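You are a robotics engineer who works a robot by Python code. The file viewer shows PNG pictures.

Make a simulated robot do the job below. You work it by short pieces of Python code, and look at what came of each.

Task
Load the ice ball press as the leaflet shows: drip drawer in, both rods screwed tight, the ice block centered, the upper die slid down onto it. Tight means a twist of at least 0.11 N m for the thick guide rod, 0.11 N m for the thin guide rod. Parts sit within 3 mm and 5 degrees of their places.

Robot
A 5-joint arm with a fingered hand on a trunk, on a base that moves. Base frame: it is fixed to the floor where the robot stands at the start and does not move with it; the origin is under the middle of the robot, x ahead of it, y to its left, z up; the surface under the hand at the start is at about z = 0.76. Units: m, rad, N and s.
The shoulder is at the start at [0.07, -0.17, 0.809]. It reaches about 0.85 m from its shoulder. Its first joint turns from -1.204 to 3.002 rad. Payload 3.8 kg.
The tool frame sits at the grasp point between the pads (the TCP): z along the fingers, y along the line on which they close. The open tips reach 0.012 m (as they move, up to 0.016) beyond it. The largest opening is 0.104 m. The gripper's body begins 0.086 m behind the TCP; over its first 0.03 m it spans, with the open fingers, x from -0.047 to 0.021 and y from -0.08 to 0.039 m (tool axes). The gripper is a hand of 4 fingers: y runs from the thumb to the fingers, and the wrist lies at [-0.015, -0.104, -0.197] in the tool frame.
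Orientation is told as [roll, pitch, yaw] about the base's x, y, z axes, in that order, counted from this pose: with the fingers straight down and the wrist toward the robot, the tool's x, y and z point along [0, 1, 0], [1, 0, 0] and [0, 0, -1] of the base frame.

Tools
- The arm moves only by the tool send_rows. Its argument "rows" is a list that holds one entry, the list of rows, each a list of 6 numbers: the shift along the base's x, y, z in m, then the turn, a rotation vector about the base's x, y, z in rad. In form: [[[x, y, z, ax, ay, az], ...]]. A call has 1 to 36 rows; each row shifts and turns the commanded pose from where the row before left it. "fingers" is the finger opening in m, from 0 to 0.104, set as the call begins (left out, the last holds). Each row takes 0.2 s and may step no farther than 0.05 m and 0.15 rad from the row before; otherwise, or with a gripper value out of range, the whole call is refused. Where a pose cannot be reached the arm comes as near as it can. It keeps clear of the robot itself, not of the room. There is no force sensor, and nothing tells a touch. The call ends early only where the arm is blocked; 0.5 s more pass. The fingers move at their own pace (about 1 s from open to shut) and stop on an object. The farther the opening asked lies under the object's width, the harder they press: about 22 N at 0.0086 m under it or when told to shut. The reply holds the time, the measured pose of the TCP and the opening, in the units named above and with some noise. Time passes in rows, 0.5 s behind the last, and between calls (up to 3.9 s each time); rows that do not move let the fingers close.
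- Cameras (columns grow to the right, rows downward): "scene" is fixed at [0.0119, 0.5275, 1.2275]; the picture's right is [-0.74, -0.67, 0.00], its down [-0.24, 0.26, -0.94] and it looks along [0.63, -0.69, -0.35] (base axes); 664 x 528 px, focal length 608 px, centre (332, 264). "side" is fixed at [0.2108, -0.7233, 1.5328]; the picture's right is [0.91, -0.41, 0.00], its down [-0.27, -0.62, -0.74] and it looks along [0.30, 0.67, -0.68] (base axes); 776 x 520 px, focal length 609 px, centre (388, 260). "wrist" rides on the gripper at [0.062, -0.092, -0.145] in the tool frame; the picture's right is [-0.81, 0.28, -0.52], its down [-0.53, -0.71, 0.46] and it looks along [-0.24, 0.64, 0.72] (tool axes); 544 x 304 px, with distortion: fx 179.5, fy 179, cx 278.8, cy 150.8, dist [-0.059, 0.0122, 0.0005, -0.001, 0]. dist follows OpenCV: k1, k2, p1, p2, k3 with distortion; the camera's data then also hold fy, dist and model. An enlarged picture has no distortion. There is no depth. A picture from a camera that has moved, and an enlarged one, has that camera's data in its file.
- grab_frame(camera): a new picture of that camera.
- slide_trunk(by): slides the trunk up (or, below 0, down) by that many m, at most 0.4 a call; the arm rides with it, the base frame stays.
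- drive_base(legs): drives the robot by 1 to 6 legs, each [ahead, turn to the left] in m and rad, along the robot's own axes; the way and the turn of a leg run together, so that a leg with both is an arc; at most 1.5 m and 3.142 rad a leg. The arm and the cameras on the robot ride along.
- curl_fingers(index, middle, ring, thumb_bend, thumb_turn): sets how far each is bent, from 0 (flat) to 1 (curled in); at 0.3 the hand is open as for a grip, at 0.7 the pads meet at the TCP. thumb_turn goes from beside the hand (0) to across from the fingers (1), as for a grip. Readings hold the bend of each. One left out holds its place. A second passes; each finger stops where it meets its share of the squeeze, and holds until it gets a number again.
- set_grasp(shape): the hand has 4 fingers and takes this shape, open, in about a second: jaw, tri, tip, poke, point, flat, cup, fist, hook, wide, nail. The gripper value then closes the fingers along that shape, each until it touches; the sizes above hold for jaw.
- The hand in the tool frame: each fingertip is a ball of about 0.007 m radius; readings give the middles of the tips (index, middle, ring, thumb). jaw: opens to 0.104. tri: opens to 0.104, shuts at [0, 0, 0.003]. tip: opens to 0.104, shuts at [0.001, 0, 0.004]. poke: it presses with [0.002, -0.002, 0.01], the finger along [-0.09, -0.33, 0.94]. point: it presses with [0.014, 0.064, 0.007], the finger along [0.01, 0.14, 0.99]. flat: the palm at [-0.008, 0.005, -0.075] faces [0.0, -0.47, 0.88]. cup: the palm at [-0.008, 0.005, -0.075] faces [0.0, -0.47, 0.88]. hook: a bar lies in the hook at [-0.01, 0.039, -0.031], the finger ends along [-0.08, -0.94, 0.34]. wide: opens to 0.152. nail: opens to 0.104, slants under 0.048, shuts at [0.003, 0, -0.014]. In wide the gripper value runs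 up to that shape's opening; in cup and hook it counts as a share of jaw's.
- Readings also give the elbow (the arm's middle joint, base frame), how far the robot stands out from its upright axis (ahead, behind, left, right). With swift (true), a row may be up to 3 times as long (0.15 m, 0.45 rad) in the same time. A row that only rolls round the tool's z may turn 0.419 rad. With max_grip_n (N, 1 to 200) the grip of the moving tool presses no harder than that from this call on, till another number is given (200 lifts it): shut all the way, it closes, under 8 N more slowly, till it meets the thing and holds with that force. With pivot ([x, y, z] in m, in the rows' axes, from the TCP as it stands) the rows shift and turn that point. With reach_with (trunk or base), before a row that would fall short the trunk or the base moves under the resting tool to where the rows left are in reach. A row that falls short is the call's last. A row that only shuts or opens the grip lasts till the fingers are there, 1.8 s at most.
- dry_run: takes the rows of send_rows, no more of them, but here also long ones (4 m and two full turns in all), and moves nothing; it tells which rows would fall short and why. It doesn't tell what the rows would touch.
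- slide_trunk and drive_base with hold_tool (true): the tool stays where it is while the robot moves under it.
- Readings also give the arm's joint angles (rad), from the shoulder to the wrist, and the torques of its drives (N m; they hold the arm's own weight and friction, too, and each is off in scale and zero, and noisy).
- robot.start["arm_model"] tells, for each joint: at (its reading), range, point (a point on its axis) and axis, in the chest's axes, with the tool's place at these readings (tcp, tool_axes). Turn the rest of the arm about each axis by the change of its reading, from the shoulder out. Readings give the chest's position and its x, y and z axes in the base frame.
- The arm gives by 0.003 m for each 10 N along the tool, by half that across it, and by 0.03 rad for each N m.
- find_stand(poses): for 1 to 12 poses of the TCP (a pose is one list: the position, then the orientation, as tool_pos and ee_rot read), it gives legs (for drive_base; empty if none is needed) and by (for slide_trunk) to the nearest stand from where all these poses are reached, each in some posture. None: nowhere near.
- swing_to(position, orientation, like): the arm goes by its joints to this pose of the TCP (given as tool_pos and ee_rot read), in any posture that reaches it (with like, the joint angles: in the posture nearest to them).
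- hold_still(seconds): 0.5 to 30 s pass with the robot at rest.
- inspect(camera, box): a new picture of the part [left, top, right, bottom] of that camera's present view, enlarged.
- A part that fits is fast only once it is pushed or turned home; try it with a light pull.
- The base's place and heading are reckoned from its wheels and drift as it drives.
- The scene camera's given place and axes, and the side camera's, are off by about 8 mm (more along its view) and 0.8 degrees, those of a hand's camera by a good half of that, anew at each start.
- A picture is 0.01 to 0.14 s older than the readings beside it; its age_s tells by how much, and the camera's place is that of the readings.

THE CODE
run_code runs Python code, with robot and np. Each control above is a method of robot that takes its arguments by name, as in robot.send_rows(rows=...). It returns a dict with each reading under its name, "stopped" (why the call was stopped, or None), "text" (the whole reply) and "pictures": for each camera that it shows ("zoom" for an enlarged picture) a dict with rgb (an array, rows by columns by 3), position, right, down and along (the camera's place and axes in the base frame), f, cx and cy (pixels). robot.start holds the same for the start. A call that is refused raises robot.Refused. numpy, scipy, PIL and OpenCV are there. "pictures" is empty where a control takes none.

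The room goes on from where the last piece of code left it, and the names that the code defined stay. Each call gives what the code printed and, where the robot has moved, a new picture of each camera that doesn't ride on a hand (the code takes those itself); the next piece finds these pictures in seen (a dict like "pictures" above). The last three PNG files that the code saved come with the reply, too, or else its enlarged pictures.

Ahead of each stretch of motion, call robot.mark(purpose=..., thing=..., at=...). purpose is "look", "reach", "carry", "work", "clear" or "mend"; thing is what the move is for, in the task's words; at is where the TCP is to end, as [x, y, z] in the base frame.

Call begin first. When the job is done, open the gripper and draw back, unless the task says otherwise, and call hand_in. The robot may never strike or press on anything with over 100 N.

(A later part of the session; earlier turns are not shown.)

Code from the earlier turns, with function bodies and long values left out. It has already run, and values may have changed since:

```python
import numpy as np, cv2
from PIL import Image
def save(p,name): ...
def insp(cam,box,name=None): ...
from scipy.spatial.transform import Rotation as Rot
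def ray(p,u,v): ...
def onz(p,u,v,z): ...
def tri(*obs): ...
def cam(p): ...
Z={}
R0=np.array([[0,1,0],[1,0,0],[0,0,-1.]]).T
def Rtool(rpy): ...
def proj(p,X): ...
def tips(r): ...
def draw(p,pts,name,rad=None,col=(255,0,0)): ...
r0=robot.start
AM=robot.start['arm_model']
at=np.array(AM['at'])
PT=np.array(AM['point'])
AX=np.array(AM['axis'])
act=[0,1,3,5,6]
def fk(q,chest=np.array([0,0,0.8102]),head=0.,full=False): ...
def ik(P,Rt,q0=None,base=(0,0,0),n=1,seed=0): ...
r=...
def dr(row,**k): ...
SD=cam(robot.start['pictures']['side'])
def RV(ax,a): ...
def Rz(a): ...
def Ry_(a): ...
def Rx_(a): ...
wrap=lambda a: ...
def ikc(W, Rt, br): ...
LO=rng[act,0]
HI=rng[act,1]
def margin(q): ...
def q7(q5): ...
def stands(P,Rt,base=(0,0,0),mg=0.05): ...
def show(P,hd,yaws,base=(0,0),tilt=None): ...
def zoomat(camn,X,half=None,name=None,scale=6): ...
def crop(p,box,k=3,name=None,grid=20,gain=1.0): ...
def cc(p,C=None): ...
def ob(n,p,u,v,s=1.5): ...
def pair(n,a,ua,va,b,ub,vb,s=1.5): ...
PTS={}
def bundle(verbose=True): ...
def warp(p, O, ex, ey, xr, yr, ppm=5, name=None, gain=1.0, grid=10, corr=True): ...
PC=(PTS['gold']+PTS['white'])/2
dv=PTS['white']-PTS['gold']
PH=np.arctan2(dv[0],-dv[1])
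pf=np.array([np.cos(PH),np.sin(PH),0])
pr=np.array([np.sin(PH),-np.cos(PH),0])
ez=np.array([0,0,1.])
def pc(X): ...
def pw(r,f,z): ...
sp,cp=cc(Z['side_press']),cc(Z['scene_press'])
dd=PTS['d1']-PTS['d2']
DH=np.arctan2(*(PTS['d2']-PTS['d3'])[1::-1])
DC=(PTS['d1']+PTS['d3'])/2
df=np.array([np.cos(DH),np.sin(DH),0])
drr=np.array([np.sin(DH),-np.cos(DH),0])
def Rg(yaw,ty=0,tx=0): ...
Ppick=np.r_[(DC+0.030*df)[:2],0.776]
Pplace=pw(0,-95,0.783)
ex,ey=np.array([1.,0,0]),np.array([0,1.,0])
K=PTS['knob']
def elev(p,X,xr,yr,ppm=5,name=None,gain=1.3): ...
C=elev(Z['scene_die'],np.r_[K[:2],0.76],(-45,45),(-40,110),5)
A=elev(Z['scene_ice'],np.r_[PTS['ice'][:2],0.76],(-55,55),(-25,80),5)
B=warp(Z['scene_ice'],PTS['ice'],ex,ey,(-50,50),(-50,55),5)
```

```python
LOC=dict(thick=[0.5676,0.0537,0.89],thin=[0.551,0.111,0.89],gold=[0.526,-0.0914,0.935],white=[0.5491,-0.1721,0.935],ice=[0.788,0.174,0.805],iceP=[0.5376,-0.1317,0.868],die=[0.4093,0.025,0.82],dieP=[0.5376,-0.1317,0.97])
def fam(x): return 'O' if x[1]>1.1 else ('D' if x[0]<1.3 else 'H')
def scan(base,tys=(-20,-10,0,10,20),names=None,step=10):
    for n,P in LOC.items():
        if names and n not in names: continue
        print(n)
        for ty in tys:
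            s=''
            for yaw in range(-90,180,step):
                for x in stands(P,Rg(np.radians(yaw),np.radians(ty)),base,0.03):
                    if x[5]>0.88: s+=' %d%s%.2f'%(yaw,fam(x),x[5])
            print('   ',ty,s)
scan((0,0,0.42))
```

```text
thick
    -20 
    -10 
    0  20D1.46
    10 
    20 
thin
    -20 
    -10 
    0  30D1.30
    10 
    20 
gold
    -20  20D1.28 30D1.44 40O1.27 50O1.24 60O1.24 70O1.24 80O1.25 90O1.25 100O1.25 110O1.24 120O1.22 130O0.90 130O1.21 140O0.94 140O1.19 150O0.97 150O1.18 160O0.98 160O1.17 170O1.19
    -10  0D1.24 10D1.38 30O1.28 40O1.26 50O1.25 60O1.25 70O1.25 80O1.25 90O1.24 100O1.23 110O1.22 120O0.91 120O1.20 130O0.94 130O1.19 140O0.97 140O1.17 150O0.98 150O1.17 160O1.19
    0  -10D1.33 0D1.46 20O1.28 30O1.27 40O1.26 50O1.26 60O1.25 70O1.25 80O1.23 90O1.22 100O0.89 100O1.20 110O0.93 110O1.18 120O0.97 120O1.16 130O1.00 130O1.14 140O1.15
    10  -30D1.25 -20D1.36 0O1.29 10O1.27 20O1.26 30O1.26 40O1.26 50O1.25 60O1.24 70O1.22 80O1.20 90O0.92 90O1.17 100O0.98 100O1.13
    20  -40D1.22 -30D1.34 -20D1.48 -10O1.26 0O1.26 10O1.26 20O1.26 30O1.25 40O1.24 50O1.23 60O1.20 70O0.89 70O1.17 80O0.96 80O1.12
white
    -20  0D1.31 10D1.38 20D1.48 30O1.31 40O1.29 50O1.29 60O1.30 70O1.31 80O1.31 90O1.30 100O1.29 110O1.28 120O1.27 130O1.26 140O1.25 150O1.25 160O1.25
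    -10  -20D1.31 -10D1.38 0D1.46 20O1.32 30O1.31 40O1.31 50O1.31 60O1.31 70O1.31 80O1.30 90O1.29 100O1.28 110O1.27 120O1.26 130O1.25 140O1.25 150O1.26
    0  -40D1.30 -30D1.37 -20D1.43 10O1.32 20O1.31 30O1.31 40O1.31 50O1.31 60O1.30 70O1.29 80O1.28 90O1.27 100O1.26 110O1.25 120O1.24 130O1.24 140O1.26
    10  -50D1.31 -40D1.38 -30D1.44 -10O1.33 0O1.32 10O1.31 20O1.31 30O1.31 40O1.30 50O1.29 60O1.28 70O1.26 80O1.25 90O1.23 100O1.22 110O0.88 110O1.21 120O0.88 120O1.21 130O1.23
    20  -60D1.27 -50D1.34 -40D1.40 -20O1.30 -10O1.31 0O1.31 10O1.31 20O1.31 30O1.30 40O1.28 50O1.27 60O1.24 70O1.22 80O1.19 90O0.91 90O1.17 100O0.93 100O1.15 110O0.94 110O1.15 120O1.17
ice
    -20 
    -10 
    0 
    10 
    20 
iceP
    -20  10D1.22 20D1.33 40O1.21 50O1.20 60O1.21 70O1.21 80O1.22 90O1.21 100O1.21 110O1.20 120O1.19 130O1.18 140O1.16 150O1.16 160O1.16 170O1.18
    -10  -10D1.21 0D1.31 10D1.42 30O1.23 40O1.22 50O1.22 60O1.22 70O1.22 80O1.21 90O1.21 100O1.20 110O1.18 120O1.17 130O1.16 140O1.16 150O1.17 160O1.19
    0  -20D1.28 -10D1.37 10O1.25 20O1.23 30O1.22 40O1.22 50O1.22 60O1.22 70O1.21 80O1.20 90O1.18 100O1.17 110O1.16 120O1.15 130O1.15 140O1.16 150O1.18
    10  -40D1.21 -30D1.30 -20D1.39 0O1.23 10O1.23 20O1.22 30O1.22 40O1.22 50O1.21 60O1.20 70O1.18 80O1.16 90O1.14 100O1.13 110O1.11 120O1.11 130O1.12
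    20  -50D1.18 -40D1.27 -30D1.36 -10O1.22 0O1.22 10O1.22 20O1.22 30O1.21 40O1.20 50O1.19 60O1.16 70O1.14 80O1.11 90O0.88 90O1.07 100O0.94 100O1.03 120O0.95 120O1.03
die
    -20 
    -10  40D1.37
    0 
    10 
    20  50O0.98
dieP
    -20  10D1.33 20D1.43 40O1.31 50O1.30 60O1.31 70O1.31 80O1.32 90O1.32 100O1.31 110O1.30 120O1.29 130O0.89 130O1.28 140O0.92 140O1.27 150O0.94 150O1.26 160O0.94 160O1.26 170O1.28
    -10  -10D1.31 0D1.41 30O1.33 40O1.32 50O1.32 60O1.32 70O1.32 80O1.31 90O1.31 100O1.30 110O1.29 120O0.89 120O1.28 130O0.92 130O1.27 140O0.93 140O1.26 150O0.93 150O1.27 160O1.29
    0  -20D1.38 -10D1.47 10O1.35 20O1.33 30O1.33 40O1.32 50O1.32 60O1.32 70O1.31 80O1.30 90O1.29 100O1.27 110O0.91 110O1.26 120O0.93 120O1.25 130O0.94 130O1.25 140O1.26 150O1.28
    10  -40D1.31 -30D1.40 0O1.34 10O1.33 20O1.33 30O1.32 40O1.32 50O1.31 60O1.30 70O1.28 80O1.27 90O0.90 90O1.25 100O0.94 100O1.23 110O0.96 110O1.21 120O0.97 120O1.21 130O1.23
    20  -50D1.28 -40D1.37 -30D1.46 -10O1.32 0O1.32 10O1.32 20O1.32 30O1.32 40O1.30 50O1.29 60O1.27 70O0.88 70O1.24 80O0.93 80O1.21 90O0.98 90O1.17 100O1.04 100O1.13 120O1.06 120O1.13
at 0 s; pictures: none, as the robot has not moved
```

```python
LOC['dpick']=Ppick;LOC['dplace']=Pplace
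for b in [(0,0,0.6),(0,0,0.72),(-0.03,0,0.85)]:
    print('=====',b);scan(b,tys=(-10,0,15))
for u,v in [(515,362),(375,318),(573,518)]:
    U=0+u/1.9897;V=260+v/1.9897-0.67
    print([onz(cc(SD),U,V,z).round(3) for z in(0.05,0.1,0.15,0.2,0.25)])
```

```text
-40D1.41 -30D1.44 -20D1.47 10O1.39 20O1.39 50O1.40 60O1.40 70O1.39 80O1.39 90O1.38 100O1.37 110O1.36 120O1.36
    15  -60D1.37 -50D1.40 -40D1.43 -30D1.47 -20O1.38 20O1.41 50O1.39 60O1.38 70O1.36 80O1.35 90O1.34 100O1.33 110O1.32
dpick
    -10  -90D1.40 -80D1.39 -70D1.39 -60D1.39 -50D1.39 -40D1.39 -30D1.40 -20D1.42 -10D1.46 10O1.26 20O1.27 30O1.28 40O1.27 50O1.26 60O1.25 80O1.22
    0  -90D1.41 -80D1.41 -70D1.40 -60D1.40 -50D1.41 -40D1.42 -30D1.45 -10O1.26 0O1.27 10O1.27 20O1.27 30O1.26 40O1.25 50O1.24 80O1.19 90O1.17
    15  -90D1.37 -80D1.37 -70D1.37 -60D1.37 -50D1.38 -40D1.42 -30O1.27 -20O1.29 -10O1.29 0O1.28 10O1.27 20O1.25 30O1.23 40O1.21 70O1.14 80O1.12
dplace
    -10  -30D1.19 -20D1.21 -10D1.22 0D1.22 10O1.20 10O1.21 30D1.29 40D1.28 50O1.28 60O1.27 70O1.27 80O1.27
    0  -50D1.20 -40D1.21 -30D1.22 -20D1.23 -10D1.24 20D1.28 30O1.28 40O1.27 50O1.27 60O1.27
    15  -60D1.17 -50D1.19 -40D1.19 0D1.35 10D1.31 20O1.29 30O1.28 40O1.27 50O1.26
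===== (0, 0, 0.72)
thick
    -10  10D1.22 20D1.33 30D1.48 40O1.27 50O1.24 60O1.22 70O1.22 80O1.21 90O1.21 100O1.20 110O1.19 120O1.17 130O1.16 140O1.14 150O0.91 150O1.12 160O0.92 160O1.12 170O1.13
    0  0D1.30 10D1.41 30O1.26 40O1.24 50O1.23 60O1.22 70O1.21 80O1.21 90O1.19 100O1.18 110O1.16 120O1.13 130O0.90 130O1.11 140O0.93 140O1.09 150O0.95 150O1.09 160O1.11
    15  -20D1.27 -10D1.37 10O1.24 20O1.23 30O1.22 40O1.22 50O1.21 60O1.20 70O1.18 80O1.16 90O1.13 100O0.90 100O1.08
thin
    -10  30D1.29 60O1.18 70O1.16 80O1.15 90O1.13 100O1.12 110O1.09 120O0.97 120O1.02
    0  10D1.22 20D1.40 50O1.19 60O1.17 70O1.15 80O1.13 90O1.11 100O0.90 100O1.07
    15  -10D1.20 0D1.37 20O1.20 30O1.18 40O1.17 50O1.15 60O1.13 70O1.10 80O0.90 80O1.05
gold
    -10  -30D1.36 -20D1.38 -10D1.40 0D1.42 10D1.45 20O1.35 40O1.38 50O1.39 110O1.37 120O1.37
    0  -50D1.37 -40D1.39 -30D1.40 -20D1.43 -10D1.45 10O1.36 40O1.39 90O1.37 100O1.37 110O1.36
    15  -60D1.34 -50D1.37 -40D1.39 -30D1.40 -20D1.43 -10O1.36 -10D1.48 0O1.39 10O1.40 20O1.40 30O1.40 70O1.36 80O1.35 90O1.34 100O1.33
white
    -10  -50D1.48 -40D1.48 -30D1.48 -20D1.48 20O1.41 30O1.43 40O1.44 50O1.44 60O1.43 70O1.43 80O1.42
    0  10O1.42 20O1.43 30O1.44 40O1.43 50O1.43 60O1.42 90O1.39 100O1.38
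    15  -90D1.46 -80D1.45 -70D1.45 -60D1.45 -50D1.45 -40D1.45 -30D1.45 -10D1.47 0D1.46 10O1.45 20O1.44 30O1.43 40O1.41 50O1.40 80O1.36 90O1.34
ice
    -10 
    0  10D0.99 10D1.17
    15  -10D0.95 -10D1.16
iceP
    -10  -90D1.46 -80D1.41 -70D1.38 -60D1.36 -50D1.35 -40D1.35 -30D1.36 -20D1.37 -10D1.38 0D1.40 10D1.43 30O1.33 40O1.34 50O1.35 60O1.35 70O1.35 110O1.32 120O1.31
    0  -90D1.42 -80D1.39 -70D1.37 -60D1.37 -50D1.37 -40D1.38 -30D1.39 -20D1.40 -10D1.43 0D1.48 20O1.34 30O1.35 40O1.35 50O1.35 90O1.32 100O1.31
    15  -80D1.32 -70D1.33 -60D1.34 -50D1.35 -40D1.36 -30D1.37 -20O1.32 -20D1.37 -10D1.36 -10D1.48 0O1.37 10O1.36 20O1.36 30O1.35 40O1.34 70O1.30 80O1.29 90O1.28
die
    -10  40D1.28 80O1.18 90O1.19 100O1.20 110O1.20 120O1.20 130O1.20 140O1.20 150O1.20 160O1.20 170O1.20
    0  20D1.23 30D1.42 70O1.19 80O1.20 90O1.20 100O1.20 110O1.20 120O1.20 130O1.19 140O1.19 150O1.19 160O1.19
    15  10D1.31 50O1.20 60O1.21 70O1.21 80O1.20 90O1.19 100O1.19 110O1.18 120O1.17 130O1.16 140O1.16 150O1.16
dieP
    -10  -70D1.48 -60D1.46 -50D1.45 -40D1.46 -30D1.46 -20D1.47 -10D1.48 30O1.43 40O1.45 50O1.45 60O1.45 70O1.45 80O1.44 110O1.42 120O1.41
    0  -70D1.48 -60D1.47 -50D1.47 -40D1.48 20O1.44 30O1.45 40O1.45 50O1.45 60O1.44 90O1.42 100O1.41
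    15  -80D1.43 -70D1.43 -60D1.44 -50D1.45 -40D1.46 -30D1.47 -20O1.42 -20D1.48 -10D1.46 0O1.47 10O1.47 20O1.46 30O1.45 40O1.44 50O1.43 80O1.39 90O1.38
dpick
    -10  -70D1.44 -60D1.44 -50D1.44 -40D1.43 -30D1.43 -20D1.43 -10D1.45 0O1.30 10D1.33 20D1.33 30D1.33 40O1.32 50O1.30 60O1.29 70O1.27 80O1.25 90O1.23
    0  -80D1.45 -70D1.45 -60D1.45 -50D1.44 -40D1.44 -30D1.46 -10O1.31 0O1.32 10O1.32 20O1.32 30O1.30 40O1.29 50O1.27 60O1.25 70O1.23 80O1.22
    15  -90D1.42 -80D1.41 -70D1.40 -60D1.39 -50D1.38 -30D1.43 -20D1.37 -10D1.35 0D1.33 10O1.31 20O1.29 30O1.26 40O1.24 50O1.22 60O1.19
dplace
    -10  -90D1.42 -80D1.36 -70D1.32 -60D1.29 -50D1.27 -40D1.26 -30D1.25 -20D1.24 -10D1.23 40D1.38 50D1.34 60D1.32 70O1.31 80O1.30 90O1.29
    0  -90D1.36 -80D1.32 -70D1.29 -60D1.28 -50D1.27 -40D1.26 -30D1.25 -20O1.24 20D1.44 30D1.35 40D1.33 50O1.32 60O1.31 70O1.30 80O1.29
    15  -80D1.23 -70D1.22 -60D1.22 -50D1.21 10D1.39 20D1.35 30D1.33 40O1.31 50O1.29 60O1.28
===== (-0.03, 0, 0.85)
thick
    -10  -10D1.24 0D1.30 10D1.36 20D1.43 40O1.29 50O1.27 60O1.27 70O1.27 80O1.27 90O1.27 100O1.26 110O1.25 120O1.24 130O1.23 140O1.21 150O1.21 160O1.20 170O1.21
    0  -20D1.30 -10D1.35 0D1.41 30O1.29 40O1.28 50O1.28 60O1.27 70O1.27 80O1.26 90O1.25 100O1.24 110O1.23 120O1.21 130O1.20 140O1.19 150O1.19
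    15  -40D1.25 -30D1.31 -20D1.37 -10D1.44 10O1.28 20O1.27 30O1.27 40O1.27 50O1.27 60O1.25 70O1.24 80O1.22 90O1.20 100O1.18 110O1.16 120O1.14 130O1.13 140O1.14
thin
    -10  10D1.22 20D1.32 30D1.43 50O1.26 60O1.24 70O1.23 80O1.23 90O1.22 100O1.21 110O1.20 120O1.19 130O1.17 140O1.15 150O1.14 160O0.89 160O1.13 170O0.90 170O1.13
    0  0D1.30 10D1.39 40O1.26 50O1.24 60O1.23 70O1.23 80O1.22 90O1.21 100O1.19 110O1.17 120O1.15 130O1.13 140O0.89 140O1.11 150O0.91 150O1.10 160O0.91 160O1.11 170O1.14
    15  -20D1.26 -10D1.35 0D1.46 20O1.25 30O1.24 40O1.23 50O1.22 60O1.21 70O1.20 80O1.18 90O1.15 100O1.11 110O0.91 110O1.07
gold
    -10  -50D1.47 -40D1.46 -30D1.46 -20D1.46 -10D1.47 0D1.48 30O1.42 40O1.43 50O1.44 60O1.44 70O1.43 80O1.43 120O1.39
    0  -60D1.49 -50D1.48 -40D1.48 -30D1.48 10O1.41 20O1.42 30O1.43 40O1.44 50O1.43 60O1.43 70O1.42
    15  -90D1.45 -80D1.44 -70D1.44 -60D1.44 -50D1.44 -40D1.44 -30D1.44 -20O1.39 -20D1.43 0D1.48 10D1.46 20O1.45 30O1.44 40O1.43 50O1.41 90O1.36
white
    -10  10O1.43 20D1.47 30D1.48 40D1.48 50O1.47 60O1.46 70O1.45 80O1.44 90O1.42
    0  0O1.45 10O1.47 20O1.48 30O1.47 40O1.46 50O1.45 60O1.44 70O1.43 80O1.41
    15  20O1.47 30O1.45 40O1.44 50O1.42 60O1.40 70O1.38
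ice
    -10  20D0.95 20D1.21 50O1.01
    0  10H0.89 40O0.97
    15 
iceP
    -10  -60D1.47 -50D1.46 -40D1.44 -30D1.44 -20D1.44 -10D1.44 0D1.44 10D1.45 20O1.37 30O1.39 40O1.39 50O1.39 60O1.39 70O1.38 80O1.37 90O1.36
    0  -70D1.48 -60D1.47 -50D1.46 -40D1.45 -30D1.45 -20D1.45 -10D1.46 0O1.35 10O1.37 20O1.39 30O1.39 40O1.39 50O1.38 60O1.37 70O1.36 80O1.35 100O1.32
    15  -90D1.44 -80D1.43 -70D1.42 -60D1.41 -50D1.41 -40D1.40 -30D1.39 0D1.44 10D1.41 20O1.40 30O1.38 40O1.37 50O1.35 60O1.34 90O1.29
die
    -10  30D1.24 40D1.30 70O1.24 80O1.25 110O1.25 120O1.25 130O1.25 140O1.25
    0  10D1.23 20D1.28 30D1.39 100O1.25 110O1.25 120O1.25 130O1.24
    15  20D1.25 30O1.26 40O1.26 50O1.26 90O1.24 100O1.23 110O1.23 120O1.22
dieP
    -10  20O1.47 70O1.48 80O1.47 90O1.46 100O1.45
    0  0O1.45 10O1.48 50O1.48 60O1.47 70O1.46
    15  30O1.49 40O1.47 50O1.45 60O1.44 90O1.39
dpick
    -10  -30D1.46 0O1.33 10D1.36 20D1.36 30D1.35 40D1.33 50O1.31 60O1.29 70O1.27 80O1.25 90O1.22 100O1.20
    0  -20O1.30 -10D1.33 0D1.35 10D1.34 20D1.33 30O1.32 40O1.30 50O1.28 60O1.25 70O1.23 80O1.20 90O1.18
    15  -80D1.45 -70D1.44 -60D1.43 -50D1.41 -30D1.42 -20D1.39 -10D1.36 0D1.34 10D1.32 20O1.29 30O1.26 40O1.23 50O1.20 60O1.17 70O1.14
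dplace
    -10  -80D1.48 -70D1.43 -60D1.39 -50D1.36 -40D1.34 -30D1.32 -20D1.30 -10D1.27 40D1.46 50D1.40 60D1.37 70D1.35 80O1.33 90O1.32
    0  -90D1.47 -80D1.43 -70D1.39 -60D1.36 -50D1.34 -40D1.32 -30D1.30 30D1.41 40D1.38 50D1.35 60D1.34 70O1.32 80O1.31
    15  -90D1.35 -80D1.32 -70D1.30 -60D1.28 -50D1.26 10D1.46 20D1.40 30D1.36 40D1.34 50O1.32 60O1.30 70O1.29
[array([0.252, 0.227, 0.05 ]), array([0.251, 0.195, 0.1  ]), array([0.25 , 0.163, 0.15 ]), array([0.248, 0.132, 0.2  ]), array([0.247, 0.1  , 0.25 ])]
[array([0.091, 0.376, 0.05 ]), array([0.095, 0.339, 0.1  ]), array([0.099, 0.302, 0.15 ]), array([0.103, 0.265, 0.2  ]), array([0.107, 0.228, 0.25 ])]
[array([ 0.26 , -0.012,  0.05 ]), array([ 0.259, -0.036,  0.1  ]), array([ 0.257, -0.059,  0.15 ]), array([ 0.256, -0.083,  0.2  ]), array([ 0.254, -0.107,  0.25 ])]
at 0 s; pictures: none, as the robot has not moved
```

```python
def rv2m(v):
    a=np.linalg.norm(v)
    if a<1e-12:return np.eye(3)
    k=v/a;Kx=np.array([[0,-k[2],k[1]],[k[2],0,-k[0]],[-k[1],k[0],0]]);return np.eye(3)+np.sin(a)*Kx+(1-np.cos(a))*Kx@Kx
def m2rv(R): return cv2.Rodrigues(R)[0].ravel()
MOD=dict(pt=PT[act].copy(),ax=AX[act]/np.linalg.norm(AX[act],axis=1)[:,None],at=at[act].copy(),tcp=np.array(AM['tcp']),R=Rot.from_matrix(np.array(AM['tool_axes']).T).as_matrix())
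def fj(q,st,M=None):
    # st=(x,y,heading,chest z); returns P,R,J and the joints' points
    M=M or MOD;R=Rz(st[2]);t=np.array([st[0],st[1],st[3]]);ps=[];axs=[]
    for i in range(5):
        p=R@M['pt'][i]+t;a=R@M['ax'][i];ps.append(p);axs.append(a)
        Ri=rv2m(M['ax'][i]*(q[i]-M['at'][i]));t=R@(M['pt'][i]-Ri@M['pt'][i])+t;R=R@Ri
    P=R@M['tcp']+t;ps=np.array(ps);axs=np.array(axs)
    return P,R@M['R'],np.vstack([np.cross(axs,P-ps).T,axs.T]),ps
def solve(P,Rt,st,q0,wr=0.02,Wm=None,off=None,it=40):
    q=np.array(q0[:5],float);Wm=np.eye(3) if Wm is None else Wm
    for k in range(it):
        p,R,J,_=fj(q,st)
        if off is not None:
            o=R@off;p=p+o;J=J.copy();J[:3]+=np.cross(J[3:].T,o).T
        e=np.r_[P-p,wr*Wm@m2rv(Rt@R.T)];A=np.vstack([J[:3],wr*Wm@J[3:]])
        dq=np.linalg.solve(A.T@A+1e-8*np.eye(5),A.T@e)
        m=np.abs(dq).max();dq*=min(1,0.2/max(m,1e-9));q=np.clip(q+dq,LO+0.01,HI-0.01)
        if m<1e-6:break
    p,R,J,_=fj(q,st)
    if off is not None:p=p+R@off
    return q,p-P,m2rv(R@Rt.T)
def strokes(P,base,ty,tol=0.018):
    res={}
    for y0 in range(-120,150,30):
        for x in stands(P,Rg(np.radians(y0),np.radians(ty)),base,0.05):
            if x[5]<1.0: continue
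            for dz in(-0.012,0,0.012):
                z=min(x[5]+dz,1.485);st=(*base,z);ends=[];qs=[]
                for sg in(1,-1):
                    q=x[:5];y=y0;last=None
                    while abs(y-y0)<250:
                        qn,ep,er=solve(np.array(P),Rg(np.radians(y),np.radians(ty)),st,q,it=8)
                        if np.linalg.norm(ep)>5e-4 or np.linalg.norm(er)>tol or margin(qn)<0.04:break
                        q=qn;last=y;qs.append(q);y+=5*sg
                    ends.append(last)
                if None in ends:continue
                f=fam(x);L=ends[0]-ends[1]
                if L>res.get(f,(0,))[0]:qs=np.array(qs);res[f]=(L,ends,round(z,3),qs[:,1].min().round(2),qs[:,1].max().round(2))
    return res
import time;t=time.time()
for hd in(0.35,0.45,0.55,0.65):
    for n in('gold','white'):
        for ty in(0,):
            print(hd,n,ty,strokes([*LOC[n][:2],0.925],(0,0,hd),ty))
print(time.time()-t)
```

```text
0.35 gold 0 {}
0.35 white 0 {'O': (35, [140, 105], np.float64(1.173), np.float64(2.28), np.float64(2.48))}
0.45 gold 0 {'O': (30, [145, 115], np.float64(1.192), np.float64(2.3), np.float64(2.5))}
0.45 white 0 {'D': (5, [-30, -35], np.float64(1.365), np.float64(0.58), np.float64(0.59)), 'O': (25, [40, 15], np.float64(1.315), np.float64(1.86), np.float64(1.97))}
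0.55 gold 0 {'O': (25, [140, 115], np.float64(1.273), np.float64(2.15), np.float64(2.33))}
0.55 white 0 {'D': (10, [-50, -60], np.float64(1.358), np.float64(0.63), np.float64(0.66)), 'O': (5, [35, 30], np.float64(1.355), np.float64(1.65), np.float64(1.66))}
0.65 gold 0 {'D': (5, [-30, -35], np.float64(1.343), np.float64(0.65), np.float64(0.67)), 'O': (10, [60, 50], np.float64(1.356), np.float64(1.62), np.float64(1.65))}
0.65 white 0 {'D': (55, [-35, -90], np.float64(1.448), np.float64(0.56), np.float64(0.71)), 'O': (20, [45, 25], np.float64(1.395), np.float64(1.4), np.float64(1.46))}
2.531572103500366
at 0 s; pictures: none, as the robot has not moved
```

```python
WY=np.diag([1,1,3.])
def stroke(P,st,ty,tx,yaws,q0):
    q=q0;out=[]
    for y in yaws:
        q,ep,er=solve(np.array(P),Rg(np.radians(y),np.radians(ty),np.radians(tx)),st,q,Wm=WY,it=12);out.append((q,np.linalg.norm(ep),er))
    return out
def beststroke(P,hd,ty,tx,y0,y1,base=(0,0)):
    ym=(y0+y1)/2;c=[x for x in stands(P,Rg(np.radians(ym),np.radians(ty),np.radians(tx)),(*base,hd),0.02) if x[1]>1.1 and x[5]>1.0]
    if not c:return None
    x=max(c,key=lambda x:x[5]);best=None
    for dz in np.arange(-0.03,0.031,0.005):
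        st=(*base,hd,x[5]+dz)
        o=stroke(P,st,ty,tx,np.linspace(ym,y0,5),x[:5])+stroke(P,st,ty,tx,np.linspace(ym,y1,5),x[:5])
        e=max(np.linalg.norm(a[2])+50*a[1] for a in o);mg=min(margin(a[0]) for a in o)
        if best is None or e<best[0]:best=(e,x[5]+dz,mg,min(a[0][1] for a in o))
    return best
t=time.time()
for n in('gold','white'):
  for hd in(0.3,0.38,0.46):
    for ty in(0,-30):
        s=''
        for y0,y1 in[(130,40),(150,60),(160,70),(140,20),(160,40),(170,50)]:
            b=beststroke([*LOC[n][:2],0.925],hd,ty,0,y0,y1)
            if b:s+=' | %d-%d: %.1f z%.2f m%.2f'%(y0,y1,np.degrees(b[0]),b[1],b[2])
        print(n,hd,ty,s)
print(time.time()-t)
def rows_of(poses,P,R):
    rows=[]
    for p,Rn in poses:
        rows.append([*map(float,p-P),*map(float,m2rv(Rn@R.T))]);P,R=p,Rn
    return rows
st0=(0,-0.0006,0,0.8102);q0=at[act]
path=[q0+(np.array([0.3,0.3,1.5,-1.0,0.4])-q0)*s for s in np.linspace(0,1,17)[1:]]
path+=[path[-1]+(np.array([-1.0,2.0,1.79,-0.48,2.6])-path[-1])*s for s in np.linspace(0,1,21)[1:]]
p0,R0_,_,_=fj(q0,st0)
print(robot.dry_run(rows=[rows_of([fj(q,st0)[:2] for q in path],p0,R0_)])['text'])
```

```text
gold 0.3 0 
gold 0.3 -30  | 130-40: 71.0 z1.13 m0.01 | 150-60: 21.7 z1.12 m0.06 | 160-70: 34.1 z1.08 m0.01 | 140-20: 136.9 z1.15 m0.01 | 160-40: 57.7 z1.10 m0.01 | 170-50: 50.0 z1.10 m0.01
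gold 0.38 0  | 130-40: 27.0 z1.20 m0.01 | 150-60: 54.6 z1.11 m0.01 | 140-20: 46.2 z1.19 m0.01 | 160-40: 88.5 z1.10 m0.01
gold 0.38 -30  | 130-40: 22.1 z1.20 m0.01 | 150-60: 13.7 z1.20 m0.14 | 160-70: 14.3 z1.20 m0.15 | 140-20: 49.2 z1.20 m0.01 | 160-40: 18.5 z1.20 m0.01 | 170-50: 13.7 z1.20 m0.05
gold 0.46 0  | 130-40: 11.5 z1.26 m0.11 | 150-60: 12.6 z1.25 m0.02 | 160-70: 16.2 z1.22 m0.01 | 140-20: 11.5 z1.26 m0.05 | 160-40: 28.5 z1.25 m0.01 | 170-50: 45.5 z1.19 m0.01
gold 0.46 -30  | 130-40: 17.7 z1.26 m0.13 | 150-60: 17.5 z1.27 m0.20 | 160-70: 15.1 z1.26 m0.18 | 140-20: 17.0 z1.26 m0.13 | 160-40: 13.8 z1.26 m0.06 | 170-50: 16.8 z1.26 m0.12
white 0.3 0  | 130-40: 21.2 z1.19 m0.02 | 150-60: 48.3 z1.11 m0.01 | 140-20: 35.7 z1.20 m0.01 | 160-40: 86.6 z1.10 m0.01
white 0.3 -30  | 130-40: 11.8 z1.21 m0.20 | 150-60: 14.2 z1.21 m0.21 | 160-70: 14.4 z1.21 m0.13 | 140-20: 16.3 z1.23 m0.08 | 160-40: 13.5 z1.21 m0.14 | 170-50: 14.2 z1.21 m0.06
white 0.38 0  | 130-40: 13.0 z1.27 m0.05 | 150-60: 14.9 z1.23 m0.01 | 160-70: 19.1 z1.18 m0.01 | 140-20: 18.8 z1.27 m0.01 | 160-40: 37.0 z1.19 m0.01 | 170-50: 104.1 z1.17 m0.01
white 0.38 -30  | 130-40: 14.3 z1.27 m0.14 | 150-60: 13.8 z1.27 m0.14 | 160-70: 14.3 z1.27 m0.07 | 140-20: 12.8 z1.27 m0.05 | 160-40: 13.6 z1.27 m0.08 | 170-50: 16.4 z1.27 m0.01
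white 0.46 0  | 130-40: 21.0 z1.30 m0.01 | 150-60: 59.1 z1.24 m0.01 | 160-70: 145.5 z1.23 m0.01 | 140-20: 43.4 z1.27 m0.01 | 160-40: 165.6 z1.24 m0.01 | 170-50: 253.0 z1.23 m0.01
white 0.46 -30  | 150-60: 15.0 z1.31 m0.05 | 160-70: 27.4 z1.31 m0.01 | 170-50: 55.3 z1.28 m0.01
36.19673275947571
every row is in reach
fingertips at the last pose, as now bent (base frame): [[0.521, -0.497, 0.43], [0.513, -0.511, 0.425], [0.503, -0.526, 0.426], [0.422, -0.435, 0.424]]
at 0 s; pictures: scene, side
```

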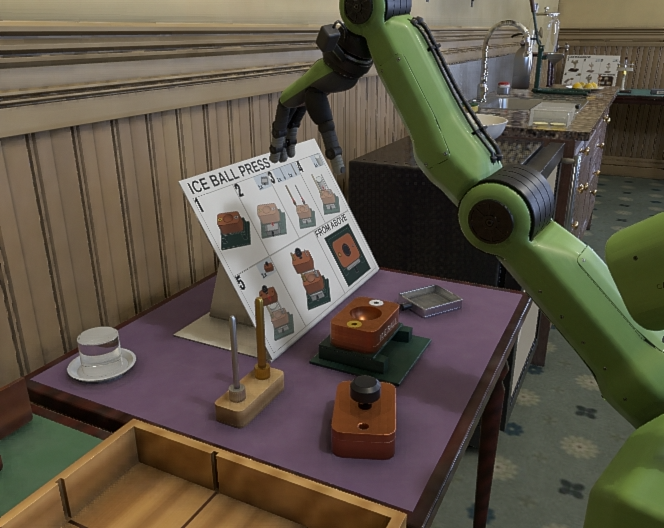

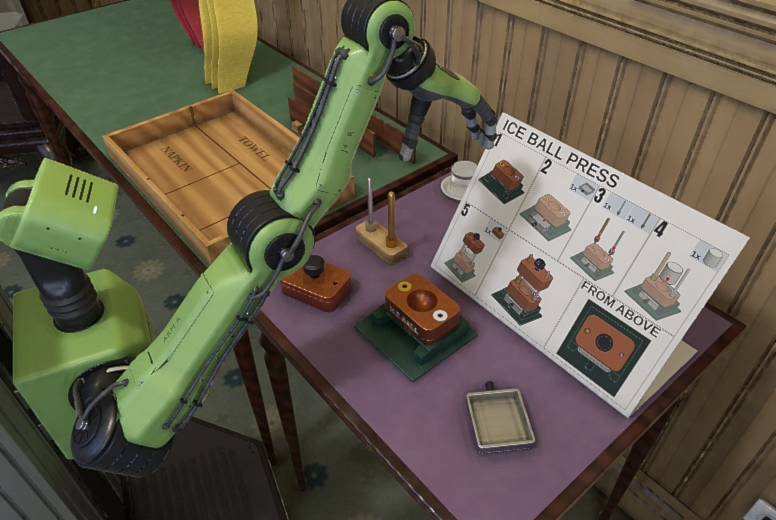

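```python
P=np.array([*LOC['gold'][:2],0.925])
for y in range(150,20,-10):
    Rt=Rg(np.radians(y),0)
    c=[x for x in stands(P,Rt,(0,0,0.46),0.0) if x[1]>1.1 and x[5]>1.0]
    if not c: continue
    x=max(c,key=lambda x:x[5])
    p,R,J,_=fj(x[:5],(0,0,0.46,x[5]));U,S,Vt=np.linalg.svd(J);nv=U[:,5]
    q,ep,er=solve(P,Rt,(0,0,0.46,1.26),x[:5])
    print(y,x.round(3),(1000*(p-P)).round(1),m2rv(R@Rt.T).round(3),'null',(nv/np.linalg.norm(nv[:3])).round(3),(1000*ep).round(1),er.round(3))
```

```text
150 [-1.019  2.522  1.508  1.103  0.53   1.222] [ 0.1 -0.1  0.1] [-0. -0.  0.] null [-0.515 -0.766  0.384 -0.112 -0.167  0.057] [-0.3 -1.3 -0.3] [-0.044 -0.055  0.02 ]
140 [-0.933  2.453  1.565  1.055  0.681  1.203] [ 0.  -0.1  0.1] [-0. -0.  0.] null [-0.563 -0.744  0.361 -0.103 -0.165  0.024] [-0.1 -0.2  0.1] [-0.08  -0.092  0.028]
130 [-0.876  2.386  1.618  0.973  0.818  1.198] [ 0.  -0.1  0.1] [-0. -0.  0.] null [-0.596 -0.713  0.37  -0.097 -0.159 -0.002] [-0.2 -0.3  0.2] [-0.104 -0.114  0.018]
120 [-0.845  2.32   1.672  0.861  0.94   1.204] [ 0.  -0.1  0.1] [-0. -0.  0.] null [-0.612 -0.678  0.407 -0.093 -0.146 -0.022] [-0.2 -0.3  0.2] [-0.117 -0.118  0.002]
110 [-0.83   2.257  1.726  0.729  1.05   1.215] [ 0.  -0.1  0.1] [-0. -0.  0.] null [-0.609 -0.648  0.458 -0.088 -0.129 -0.034] [-0.2 -0.3  0.3] [-0.116 -0.107 -0.014]
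100 [-0.824  2.198  1.782  0.583  1.154  1.229] [ 0.  -0.1  0.1] [-0. -0.  0.] null [-0.589 -0.624  0.513 -0.082 -0.107 -0.04 ] [-0.2 -0.3  0.3] [-0.102 -0.084 -0.025]
90 [-0.823  2.144  1.839  0.428  1.254  1.242] [ 0.  -0.1  0.1] [-0. -0.  0.] null [-0.556 -0.611  0.564 -0.075 -0.082 -0.04 ] [-0.2 -0.2  0.2] [-0.075 -0.055 -0.026]
80 [-0.823  2.097  1.898  0.267  1.356  1.253] [-0.  -0.1  0.1] [-0.  0.  0.] null [-0.512 -0.608  0.607 -0.066 -0.055 -0.035] [-0.1 -0.1  0.1] [-0.035 -0.023 -0.015]
70 [-0.825  2.061  1.959  0.102  1.464  1.262] [-0.  -0.   0.1] [-0.  0.  0.] null [-0.459 -0.613  0.643 -0.056 -0.026 -0.026] [ 0.   0.1 -0.1] [0.014 0.008 0.007]
60 [-0.83   2.041  2.022 -0.067  1.584  1.268] [ 0.  -0.   0.1] [-0.  0.  0.] null [-0.398 -0.622  0.674 -0.047  0.006 -0.016] [ 0.3  0.4 -0.4] [0.069 0.034 0.042]
50 [-0.839  2.043  2.083 -0.238  1.722  1.27 ] [-0.  -0.   0.1] [-0.  0.  0.] null [-0.327 -0.628  0.706 -0.043  0.042 -0.006] [ 0.2  0.5 -0.5] [ 0.009 -0.112 -0.034]
40 [-0.86   2.074  2.141 -0.407  1.889  1.271] [ 0.  -0.   0.1] [0. 0. 0.] null [-0.241 -0.615  0.75  -0.053  0.087 -0.003] [ 0.1  0.2 -0.2] [ 0.015 -0.078 -0.015]
30 [-0.901  2.145  2.188 -0.572  2.095  1.273] [ 0.  -0.   0.1] [0. 0. 0.] null [-0.129 -0.55   0.825 -0.092  0.147 -0.02 ] [ 0.   0.1 -0.1] [ 0.021 -0.06  -0.002]
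at 0 s; pictures: none, as the robot has not moved
```

```python
DC0=np.r_[DC[:2],0.76]
A=warp(Z['scene_drawer'],DC0+0.066*df,-drr,ez,(-25,25),(-8,28),10,None,2.0,5)
B=warp(Z['scene_drawer'],DC0+0.045*df,-drr,ez,(-45,45),(-8,28),10,None,1.6,5)
Image.fromarray(np.hstack([A,B])).save('a.png')
_=warp(Z['side_drawer'],DC0+0.0095*ez,drr,df,(-25,25),(35,80),10,'b.png',1.8,5)
def fixedfam(P,Rt,hd,base=(0,0),f='D'): return [x for x in stands(P,Rt,(*base,hd),0.02) if fam(x)==f and x[5]>0.95]
def nullv(x,hd,base=(0,0)):
    U=np.linalg.svd(fj(x[:5],(*base,hd,x[5]))[2])[0][:,5];return U/np.linalg.norm(U[:3])
Ppick=DC0+0.0535*df+0.014*ez
print('pick')
for hd in(0.2,0.25,0.3,0.35,0.4,0.45):
    for ty in(-15,-10,-5):
        print(hd,ty,[x.round(2).tolist() for tx in(0,8) for x in fixedfam(Ppick,Rg(DH-np.pi,np.radians(ty),np.radians(-tx)),hd)])
print(Rg(0,0,-0.1)[:,2])
print('place')
for hd in(0.05,0.1,0.15,0.2,0.25,0.3):
    for ty in(-16,-14,-12,-10,-8):
        for x in fixedfam(pw(0,-115,0.781),Rg(PH,np.radians(ty),np.radians(-8)),hd):
            n=nullv(x,hd);print(hd,ty,x.round(2),n.round(2),'rad per 50 mm',round(0.05*(n[:3]@pf)/np.linalg.norm(n[3:]),3))
```

```text
pick
0.2 -15 []
0.2 -10 []
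0.2 -5 []
0.25 -15 []
0.25 -10 []
0.25 -5 []
0.3 -15 []
0.3 -10 []
0.3 -5 []
0.35 -15 []
0.35 -10 []
0.35 -5 []
0.4 -15 []
0.4 -10 []
0.4 -5 []
0.45 -15 []
0.45 -10 [[0.41, 0.58, 1.03, -1.94, 1.9, 1.26]]
0.45 -5 [[0.35, 0.58, 1.11, -1.9, 1.98, 1.27]]
[ 0.0998  0.     -0.995 ]
place
0.05 -16 [-0.23  0.06  2.31 -1.26 -0.31  1.18] [ 0.07 -1.    0.06  0.41  0.05  0.39] rad per 50 mm -0.018
0.1 -16 [-0.27  0.14  2.32 -1.23 -0.2   1.19] [ 0.17 -0.97  0.15  0.42  0.12  0.39] rad per 50 mm -0.009
0.1 -14 [-0.31  0.1   1.78 -0.66 -0.21  1.35] [ 0.22 -0.97  0.07  0.65  0.16  0.64] rad per 50 mm -0.003
0.15 -16 [-0.31  0.23  2.35 -1.23 -0.08  1.18] [ 0.27 -0.93  0.24  0.4   0.19  0.38] rad per 50 mm 0.0
0.15 -14 [-0.36  0.2   2.11 -0.95 -0.08  1.26] [ 0.35 -0.92  0.19  0.52  0.24  0.51] rad per 50 mm 0.005
0.2 -16 [-0.34  0.33  2.39 -1.25  0.05  1.18] [ 0.38 -0.86  0.34  0.37  0.27  0.36] rad per 50 mm 0.011
0.2 -14 [-0.39  0.31  2.23 -1.06  0.05  1.23] [ 0.47 -0.83  0.3   0.45  0.32  0.44] rad per 50 mm 0.016
0.2 -12 [-0.39  0.24  1.96 -0.77  0.02  1.31] [ 0.51 -0.84  0.19  0.57  0.36  0.58] rad per 50 mm 0.014
0.25 -16 [-0.39  0.45  2.43 -1.27  0.19  1.17] [ 0.51 -0.74  0.44  0.33  0.35  0.32] rad per 50 mm 0.025
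0.25 -14 [-0.42  0.42  2.32 -1.13  0.2   1.2 ] [ 0.6  -0.69  0.41  0.37  0.4   0.37] rad per 50 mm 0.029
0.25 -12 [-0.44  0.38  2.17 -0.95  0.19  1.25] [ 0.66 -0.68  0.32  0.44  0.45  0.46] rad per 50 mm 0.029
0.25 -10 [-0.41  0.28  1.84 -0.64  0.12  1.34] [ 0.64 -0.75  0.15  0.59  0.45  0.61] rad per 50 mm 0.021
0.3 -16 [-0.44  0.58  2.47 -1.29  0.36  1.16] [ 0.63 -0.55  0.54  0.27  0.42  0.26] rad per 50 mm 0.041
0.3 -14 [-0.47  0.56  2.4  -1.18  0.38  1.18] [ 0.72 -0.47  0.5   0.28  0.47  0.29] rad per 50 mm 0.046
0.3 -12 [-0.49  0.53  2.3  -1.06  0.37  1.22] [ 0.8  -0.42  0.43  0.31  0.52  0.34] rad per 50 mm 0.047
0.3 -10 [-0.5   0.46  2.15 -0.89  0.34  1.26] [ 0.84 -0.44  0.31  0.38  0.55  0.43] rad per 50 mm 0.043
0.3 -8 [-0.43  0.32  1.76 -0.56  0.22  1.36] [ 0.76 -0.64  0.1   0.57  0.54  0.62] rad per 50 mm 0.028
at 0 s; pictures: a.png, b.png
```

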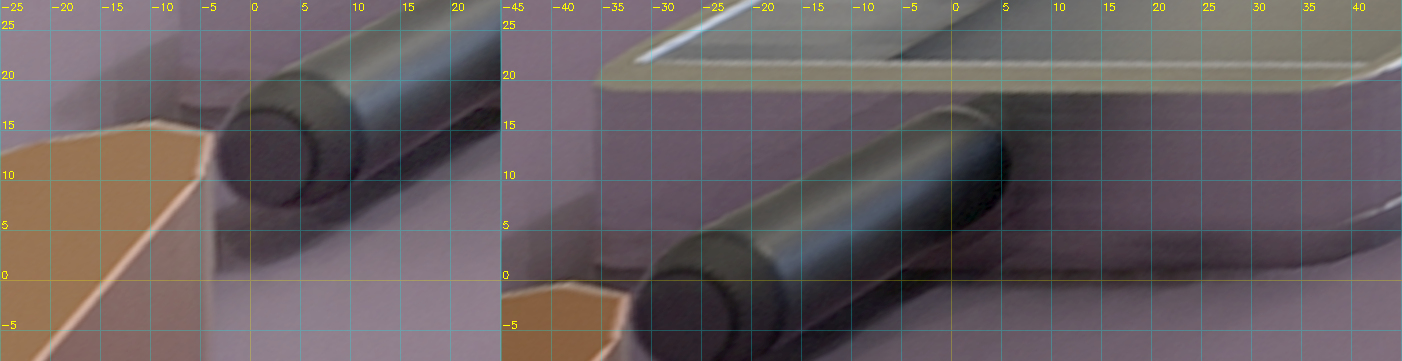

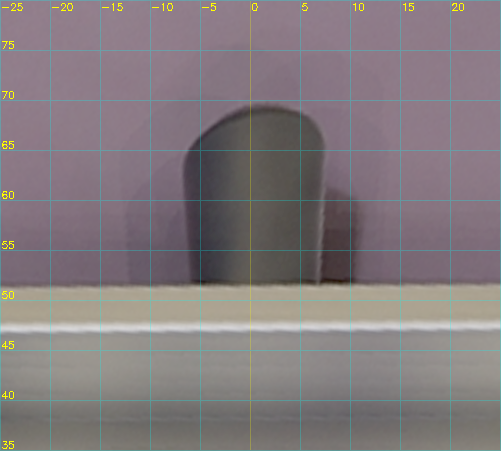

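```python
for bx in(0,-0.05):
  for hd in(0.45,0.5,0.55,0.6,0.65):
    for ty,tx in((-9,0),(-11,4),(-14,8)):
        print(bx,hd,ty,tx,[(x.round(2).tolist(),nullv(x,hd,(bx,0)).round(2).tolist()) for x in fixedfam(Ppick,Rg(DH-np.pi,np.radians(ty),np.radians(-tx)),hd,(bx,0))])
```

```text
0 0.45 -9 0 [([0.4, 0.58, 1.04, -1.93, 1.92, 1.26], [0.83, 0.45, -0.33, -0.42, 0.19, 0.06])]
0 0.45 -11 4 []
0 0.45 -14 8 []
0 0.5 -9 0 [([0.42, 0.57, 0.77, -1.7, 1.96, 1.32], [0.83, 0.28, -0.48, -0.36, 0.18, 0.04])]
0 0.5 -11 4 []
0 0.5 -14 8 []
0 0.55 -9 0 [([0.47, 0.57, 0.52, -1.51, 1.98, 1.36], [0.81, 0.08, -0.57, -0.23, 0.18, -0.01])]
0 0.55 -11 4 [([0.4, 0.61, 0.79, -1.77, 1.95, 1.31], [0.85, 0.26, -0.47, -0.33, 0.19, 0.03])]
0 0.55 -14 8 []
0 0.6 -9 0 []
0 0.6 -11 4 [([0.44, 0.61, 0.55, -1.59, 1.98, 1.34], [0.83, 0.09, -0.56, -0.23, 0.18, -0.01])]
0 0.6 -14 8 [([0.38, 0.65, 0.79, -1.85, 1.92, 1.29], [0.87, 0.23, -0.44, -0.3, 0.19, 0.02])]
0 0.65 -9 0 []
0 0.65 -11 4 []
0 0.65 -14 8 [([0.42, 0.65, 0.55, -1.67, 1.95, 1.32], [0.84, 0.07, -0.54, -0.21, 0.19, -0.02])]
-0.05 0.45 -9 0 []
-0.05 0.45 -11 4 []
-0.05 0.45 -14 8 []
-0.05 0.5 -9 0 []
-0.05 0.5 -11 4 []
-0.05 0.5 -14 8 []
-0.05 0.55 -9 0 [([0.55, 0.65, 0.69, -1.75, 1.89, 1.26], [0.92, 0.14, -0.36, -0.25, 0.21, -0.01])]
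-0.05 0.55 -11 4 []
-0.05 0.55 -14 8 []
-0.05 0.6 -9 0 [([0.59, 0.66, 0.45, -1.57, 1.91, 1.3], [-0.89, 0.01, 0.46, 0.15, -0.2, 0.04])]
-0.05 0.6 -11 4 [([0.52, 0.7, 0.73, -1.84, 1.87, 1.24], [0.93, 0.15, -0.33, -0.24, 0.21, -0.02])]
-0.05 0.6 -14 8 []
-0.05 0.65 -9 0 []
-0.05 0.65 -11 4 [([0.56, 0.71, 0.49, -1.66, 1.89, 1.28], [-0.9, -0.01, 0.44, 0.16, -0.2, 0.05])]
-0.05 0.65 -14 8 [([0.5, 0.76, 0.76, -1.94, 1.82, 1.21], [0.95, 0.15, -0.28, -0.22, 0.21, -0.03])]
at 0 s; pictures: none, as the robot has not moved
```

```python
from scipy.interpolate import PchipInterpolator,CubicSpline
LOG=[];S=dict(q=at[act].copy(),st=np.array([0,-0.0006,0,0.8102]),r=r0)
def stof(r):
    c=r['chest position'];a=r['chest axes'][0];return np.array([c[0],c[1],np.arctan2(a[1],a[0]),c[2]])
def pose(r): return np.array(r['tool_pos']),Rtool(r['ee_rot'])
def ang(R):
    y=R[:,1];yaw=np.arctan2(y[1],y[0])
    e=Rot.from_matrix(R0.T@R).as_euler('ZYX');return np.degrees([-e[0],e[1],e[2]]).round(2)   # yaw,ty,tx
def rep(r,tag=''):
    S['r']=r;LOG.append((tag,{k:v for k,v in r.items() if k!='pictures'},S['q'].copy()))
    P,R=pose(r);st=stof(r);pm,Rm,_,_=fj(S['q'],st)
    print(tag,'t',r['clock'],'stopped',r['stopped'],'P',P,'ang',ang(R),'open',r['opening'])
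    print('   st',st,'dq',(np.array(r['joint angles'])[act]-S['q']).round(3),'dP',(1000*(P-pm)).round(1),'dR',m2rv(R@Rm.T).round(3),'tq',np.array(r['joint torques'])[act])
    if r['stopped']:print(r['text'])
    return r
def timed(W,st,vp=0.04,vr=0.13,vq=0.2,nmin=2,ease=1.0):
    W=np.array(W);Ps=[fj(q,st)[:2] for q in W]
    def cost(Q,Ps): return np.array([max(np.linalg.norm(b[0]-a[0])/vp,np.linalg.norm(m2rv(b[1]@a[1].T))/vr,np.abs(qb-qa).max()/vq,1e-6) for a,b,qa,qb in zip(Ps,Ps[1:],Q,Q[1:])])
    s=np.r_[0,np.cumsum(cost(W,Ps))];f=PchipInterpolator(s,W) if len(W)>2 else (lambda u:W[0]+np.outer(u/s[-1],W[1]-W[0]))
    Q=f(np.linspace(0,s[-1],200));c=np.r_[0,np.cumsum(cost(Q,[fj(q,st)[:2] for q in Q]))];L=c[-1]
    n=max(nmin,int(np.ceil(L+2*ease)));v=np.minimum(1,np.minimum(np.arange(1,n+1),np.arange(n,0,-1))/(1+2*ease));u=np.cumsum(v)/v.sum()*L
    return np.array([[np.interp(x,c,Q[:,j]) for j in range(5)] for x in u])
def mkrows(Q,st=None,q0=None):
    st=S['st'] if st is None else st;p,R,_,_=fj(S['q'] if q0 is None else q0,st)
    return rows_of([fj(q,st)[:2] for q in Q],p,R)
def send(Q,tag='',hold=0,**k):
    rows=mkrows(Q)+[[0.]*6]*hold
    r=robot.send_rows(rows=[rows],**k);S['q']=np.array(Q[-1]);return rep(r,tag)
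def trunk(by,tag='trunk'):
    r=robot.slide_trunk(by=float(by));S['st'][3]+=by;return rep(r,tag)
def drive(legs,tag='drive'):
    r=robot.drive_base(legs=legs);S['st'][:3]=stof(r)[:3];return rep(r,tag)
def handsph(op):
    h=op/2+0.007;s=[]
    for x in(0.006,-0.011,-0.028): s+=[(x,h,0.004,0.0075),(x,0.016+0.85*h*0.9,-0.017,0.011),(x,0.03+0.45*h,-0.04,0.012),(x,0.028,-0.07,0.016)]
    s+=[(0,-h,0.004,0.0085),(0,-0.008-0.7*h,-0.021,0.012),(0,-0.02-0.35*h,-0.055,0.016),(-0.012,0,-0.095,0.036),(-0.012,-0.04,-0.12,0.04),(-0.015,-0.07,-0.155,0.045),(-0.015,-0.104,-0.197,0.06),(0.062,-0.092,-0.145,0.03)]
    return np.array(s)
def box(c,ax,h): return (np.array(c,float),np.array(ax,float),np.array(h,float))
la,lb,lc=PTS['lBL'],PTS['lTL'],PTS['lTR'];lu=(lb-la)/np.linalg.norm(lb-la);lr=(lc-lb)/np.linalg.norm(lc-lb)
OB=dict(table=box([0.6,-0.15,0.38],[pr,pf,ez],[2,0.33,0.38]),leaf=box((la+lc)/2,[lr,lu,np.cross(lr,lu)],[0.212,0.152,0.004]),
 press=box(pw(0,0,0.793),[pr,pf,ez],[0.056,0.038,0.0336]),rails=box(pw(0,-2,0.775),[pr,pf,ez],[0.062,0.054,0.015]),
 thick=box(np.r_[PTS['thickT'][:2],0.845],np.eye(3),[0.006,0.006,0.06]),thin=box(np.r_[PTS['thinT'][:2],0.845],np.eye(3),[0.004,0.004,0.06]),
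 die=box([0.4093,0.025,0.795],[[-0.6,0.8,0],[0.8,0.6,0],ez],[0.056,0.038,0.035]),ice=box([0.788,0.174,0.79],np.eye(3),[0.028,0.028,0.029]),wall=box(0.99*pf+[0,0,1],[pr,pf,ez],[2,0.05,1]))
def clear(Q,st,op=0.104,extra=None,skip=(),pr_=True):
    out={};H=handsph(op)
    if extra is not None:H=np.vstack([H,extra])
    for i,q in enumerate(Q):
        s_=st[i] if np.ndim(st)==2 else st
        p,R,_,ps=fj(q,s_);C=p+H[:,:3]@R.T;rad=H[:,3]
        arm=np.array([ps[2]+(ps[3]-ps[2])*t for t in np.linspace(0,1,6)]);C=np.vstack([C,arm]);rad=np.r_[rad,0.075,[0.055]*5]
        for n,(c,A,h) in OB.items():
            if n in skip:continue
            d=np.abs((C-c)@A.T)-h;d=np.linalg.norm(np.maximum(d,0),axis=1)+np.minimum(d.max(1),0)-rad
            if d.min()<out.get(n,(9,))[0]:out[n]=(round(float(d.min()),3),i,int(d.argmin()))
    if pr_:print({k:v for k,v in out.items() if v[0]<0.08})
    return out
Ppick=DC0+0.053*df+0.0185*ez
Rpick=Rg(DH-np.pi,np.radians(-9),0)
x=fixedfam(Ppick,Rpick,0.5)[0];print(x)
st1=np.array([0,0,0.5,x[5]])
qpre,ep,er=solve(Ppick+0.045*ez,Rpick,st1,x[:5]);qhi,_,_=solve(Ppick+0.12*ez,Rpick,st1,qpre);print(qpre,ep,er,qhi)
Q=timed([S['q'],qhi,qpre],st1);print(len(Q));clear(Q,st1)
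print(np.array([fj(q,st1)[0] for q in Q]))
```

```text
[ 0.42    0.5654  0.7661 -1.693   1.9637  1.3271]
[ 0.376   0.6009  0.9696 -1.8824  1.9484] [ 0.  0. -0.] [-0.042   0.0192  0.0053] [ 0.3643  0.6674  1.2121 -1.9971  1.9047]
29
{'table': (0.048, 28, 12), 'leaf': (0.037, 17, 0), 'press': (0.05, 28, 12), 'rails': (0.051, 28, 12)}
[[ 0.5629  0.2249  1.5733]
 [ 0.5821  0.2176  1.5575]
 [ 0.6093  0.2056  1.5322]
 [ 0.6343  0.1924  1.5052]
 [ 0.657   0.1781  1.4768]
 [ 0.6773  0.1628  1.4473]
 [ 0.6953  0.1464  1.4168]
 [ 0.7108  0.1289  1.3855]
 [ 0.7239  0.1105  1.3537]
 [ 0.7346  0.091   1.3216]
 [ 0.7428  0.0707  1.2893]
 [ 0.7486  0.0495  1.2571]
 [ 0.752   0.0274  1.225 ]
 [ 0.7529  0.0046  1.1934]
 [ 0.7514 -0.019   1.1623]
 [ 0.7476 -0.0432  1.1319]
 [ 0.7416 -0.0679  1.1023]
 [ 0.7332 -0.0931  1.0737]
 [ 0.7227 -0.1186  1.0461]
 [ 0.7101 -0.1444  1.0196]
 [ 0.6955 -0.1703  0.9944]
 [ 0.6788 -0.1962  0.9704]
 [ 0.6604 -0.222   0.9477]
 [ 0.6402 -0.2475  0.926 ]
 [ 0.6185 -0.2725  0.9054]
 [ 0.6057 -0.2887  0.8929]
 [ 0.5924 -0.2918  0.8583]
 [ 0.5809 -0.2923  0.8349]
 [ 0.5747 -0.2919  0.8235]]
at 0 s; pictures: none, as the robot has not moved
```

```python
W=[S['q'],np.array([1.15,0.3,1.2,-1.9,1.1]),np.array([0.43,0.60,1.15,-1.92,1.9]),qpre]
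Q=timed(W,st1,vp=0.046,vr=0.14);print(len(Q));c=clear(Q,st1)
assert min(v[0] for v in c.values())>0.04 and len(Q)<=36
robot.mark(purpose='reach',thing='drip drawer',at=[float(v) for v in Ppick])
r=trunk(0.4);r=trunk(float(x[5]-S['st'][3]))
r=drive([[0,0.5]]);print(r['text'])
```

```text
25
{'table': (0.048, 24, 12), 'leaf': (0.014, 15, 0), 'press': (0.041, 22, 12), 'rails': (0.051, 24, 12)}
Traceback (most recent call last):
  File "code27", line 4, in <module>
    assert min(v[0] for v in c.values())>0.04 and len(Q)<=36
           ^^^^^^^^^^^^^^^^^^^^^^^^^^^^^^^^^^^^^^^^^^^^^^^^^
AssertionError
at 0 s; pictures: none, as the robot has not moved
```

```python
for mid in ([1.0,0.25,1.0,-1.9,1.0],[0.9,0.3,1.3,-1.9,1.2],[0.8,0.3,1.5,-1.9,1.2],[1.0,0.55,1.3,-1.9,1.3],[0.7,0.4,1.4,-1.9,1.5],[0.7,0.6,1.4,-1.9,1.5]):
    W=[S['q'],np.array(mid),np.array([0.38,0.62,1.17,-1.92,1.9]),qpre]
    Q=timed(W,st1,vp=0.046,vr=0.14);print(mid,len(Q));c=clear(Q,st1)
```

```text
[1.0, 0.25, 1.0, -1.9, 1.0] 26
{'table': (0.048, 25, 12), 'leaf': (-0.009, 14, 0), 'press': (0.048, 24, 12), 'rails': (0.051, 25, 12)}
[0.9, 0.3, 1.3, -1.9, 1.2] 26
{'table': (0.048, 25, 12), 'leaf': (0.006, 15, 0), 'press': (0.047, 23, 12), 'rails': (0.051, 25, 12)}
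[0.8, 0.3, 1.5, -1.9, 1.2] 25
{'table': (0.048, 24, 12), 'leaf': (0.018, 14, 0), 'press': (0.048, 23, 12), 'rails': (0.051, 24, 12)}
[1.0, 0.55, 1.3, -1.9, 1.3] 26
{'table': (0.048, 25, 12), 'leaf': (0.049, 17, 0), 'press': (0.047, 23, 12), 'rails': (0.051, 25, 12)}
[0.7, 0.4, 1.4, -1.9, 1.5] 25
{'table': (0.048, 24, 12), 'leaf': (0.013, 14, 0), 'press': (0.048, 23, 12), 'rails': (0.051, 24, 12)}
[0.7, 0.6, 1.4, -1.9, 1.5] 25
{'table': (0.048, 24, 12), 'leaf': (0.053, 24, 19), 'press': (0.047, 23, 12), 'rails': (0.051, 24, 12)}
at 0 s; pictures: none, as the robot has not moved
```

```python
robot.mark(purpose='reach',thing='drip drawer',at=[float(v) for v in Ppick])
r=trunk(0.4);r=trunk(float(x[5]-S['st'][3]))
r=drive([[0,0.5]]);print(r['text'])
```

```text
trunk t 5.1 stopped None P [ 0.5941 -0.0646  1.4615] ang [-0.06  0.06 -0.06] open 0.1036
   st [0.0004 0.     0.     1.2085] dq [ 0.002 -0.    -0.003  0.001  0.   ] dP [-1.   0.  -0.8] dR [ 0.001 -0.001 -0.001] tq [15.34  2.7   5.47  0.6   0.12]
trunk t 7.0 stopped None P [ 0.5953 -0.0634  1.5776] ang [-0.06  0.06  0.06] open 0.1036
   st [ 0.0005 -0.0007  0.      1.325 ] dq [-0.003 -0.001  0.002 -0.001  0.001] dP [ 0.1  1.9 -1.2] dR [ 0.001  0.001 -0.001] tq [16.66  2.46  4.98  0.58  0.14]
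drive t 9.1 stopped None P [0.5506 0.2362 1.5784] ang [29.62  0.   -0.11] open 0.1036
   st [ 0.0006 -0.0011  0.5158  1.325 ] dq [ 0.001 -0.    -0.003  0.002  0.   ] dP [ 0.8  0.2 -0.4] dR [ 0.001 -0.002  0.001] tq [15.58  2.92  5.59  0.53  0.2 ]
clock: 9.1
tool_pos: [0.5506, 0.2362, 1.5784]
ee_rot: [0.0, -0.002, 0.517]
opening: 0.1036
shape: jaw
bend: [0.3, 0.3, 0.3, 0.3, 0.97]
fingertips: [[0.0062, 0.0585, 0.0029], [-0.011, 0.0587, 0.0038], [-0.0274, 0.0589, -0.0001], [0.0003, -0.0591, 0.0021]]
joint angles: [2.217, -0.147, 0.0, 0.379, 0.0, -1.95, 0.147]
joint torques: [15.58, 2.92, 0.66, 5.59, -0.19, 0.53, 0.2]
elbow: [0.3382, 0.0554, 1.5502]
trunk travel left (down, up): [-0.778, 0.162]
robot x, y, heading: [0.0012, 0.0001, 0.518]
stands out: [0.671, 0.272, 0.309, 0.309]
chest position: [0.0006, -0.0011, 1.325]
chest axes: [[0.8699, 0.4932, 0.0], [-0.4932, 0.8699, 0.0005], [0.0003, -0.0005, 1.0]]
at 9 s; pictures: scene, side
```

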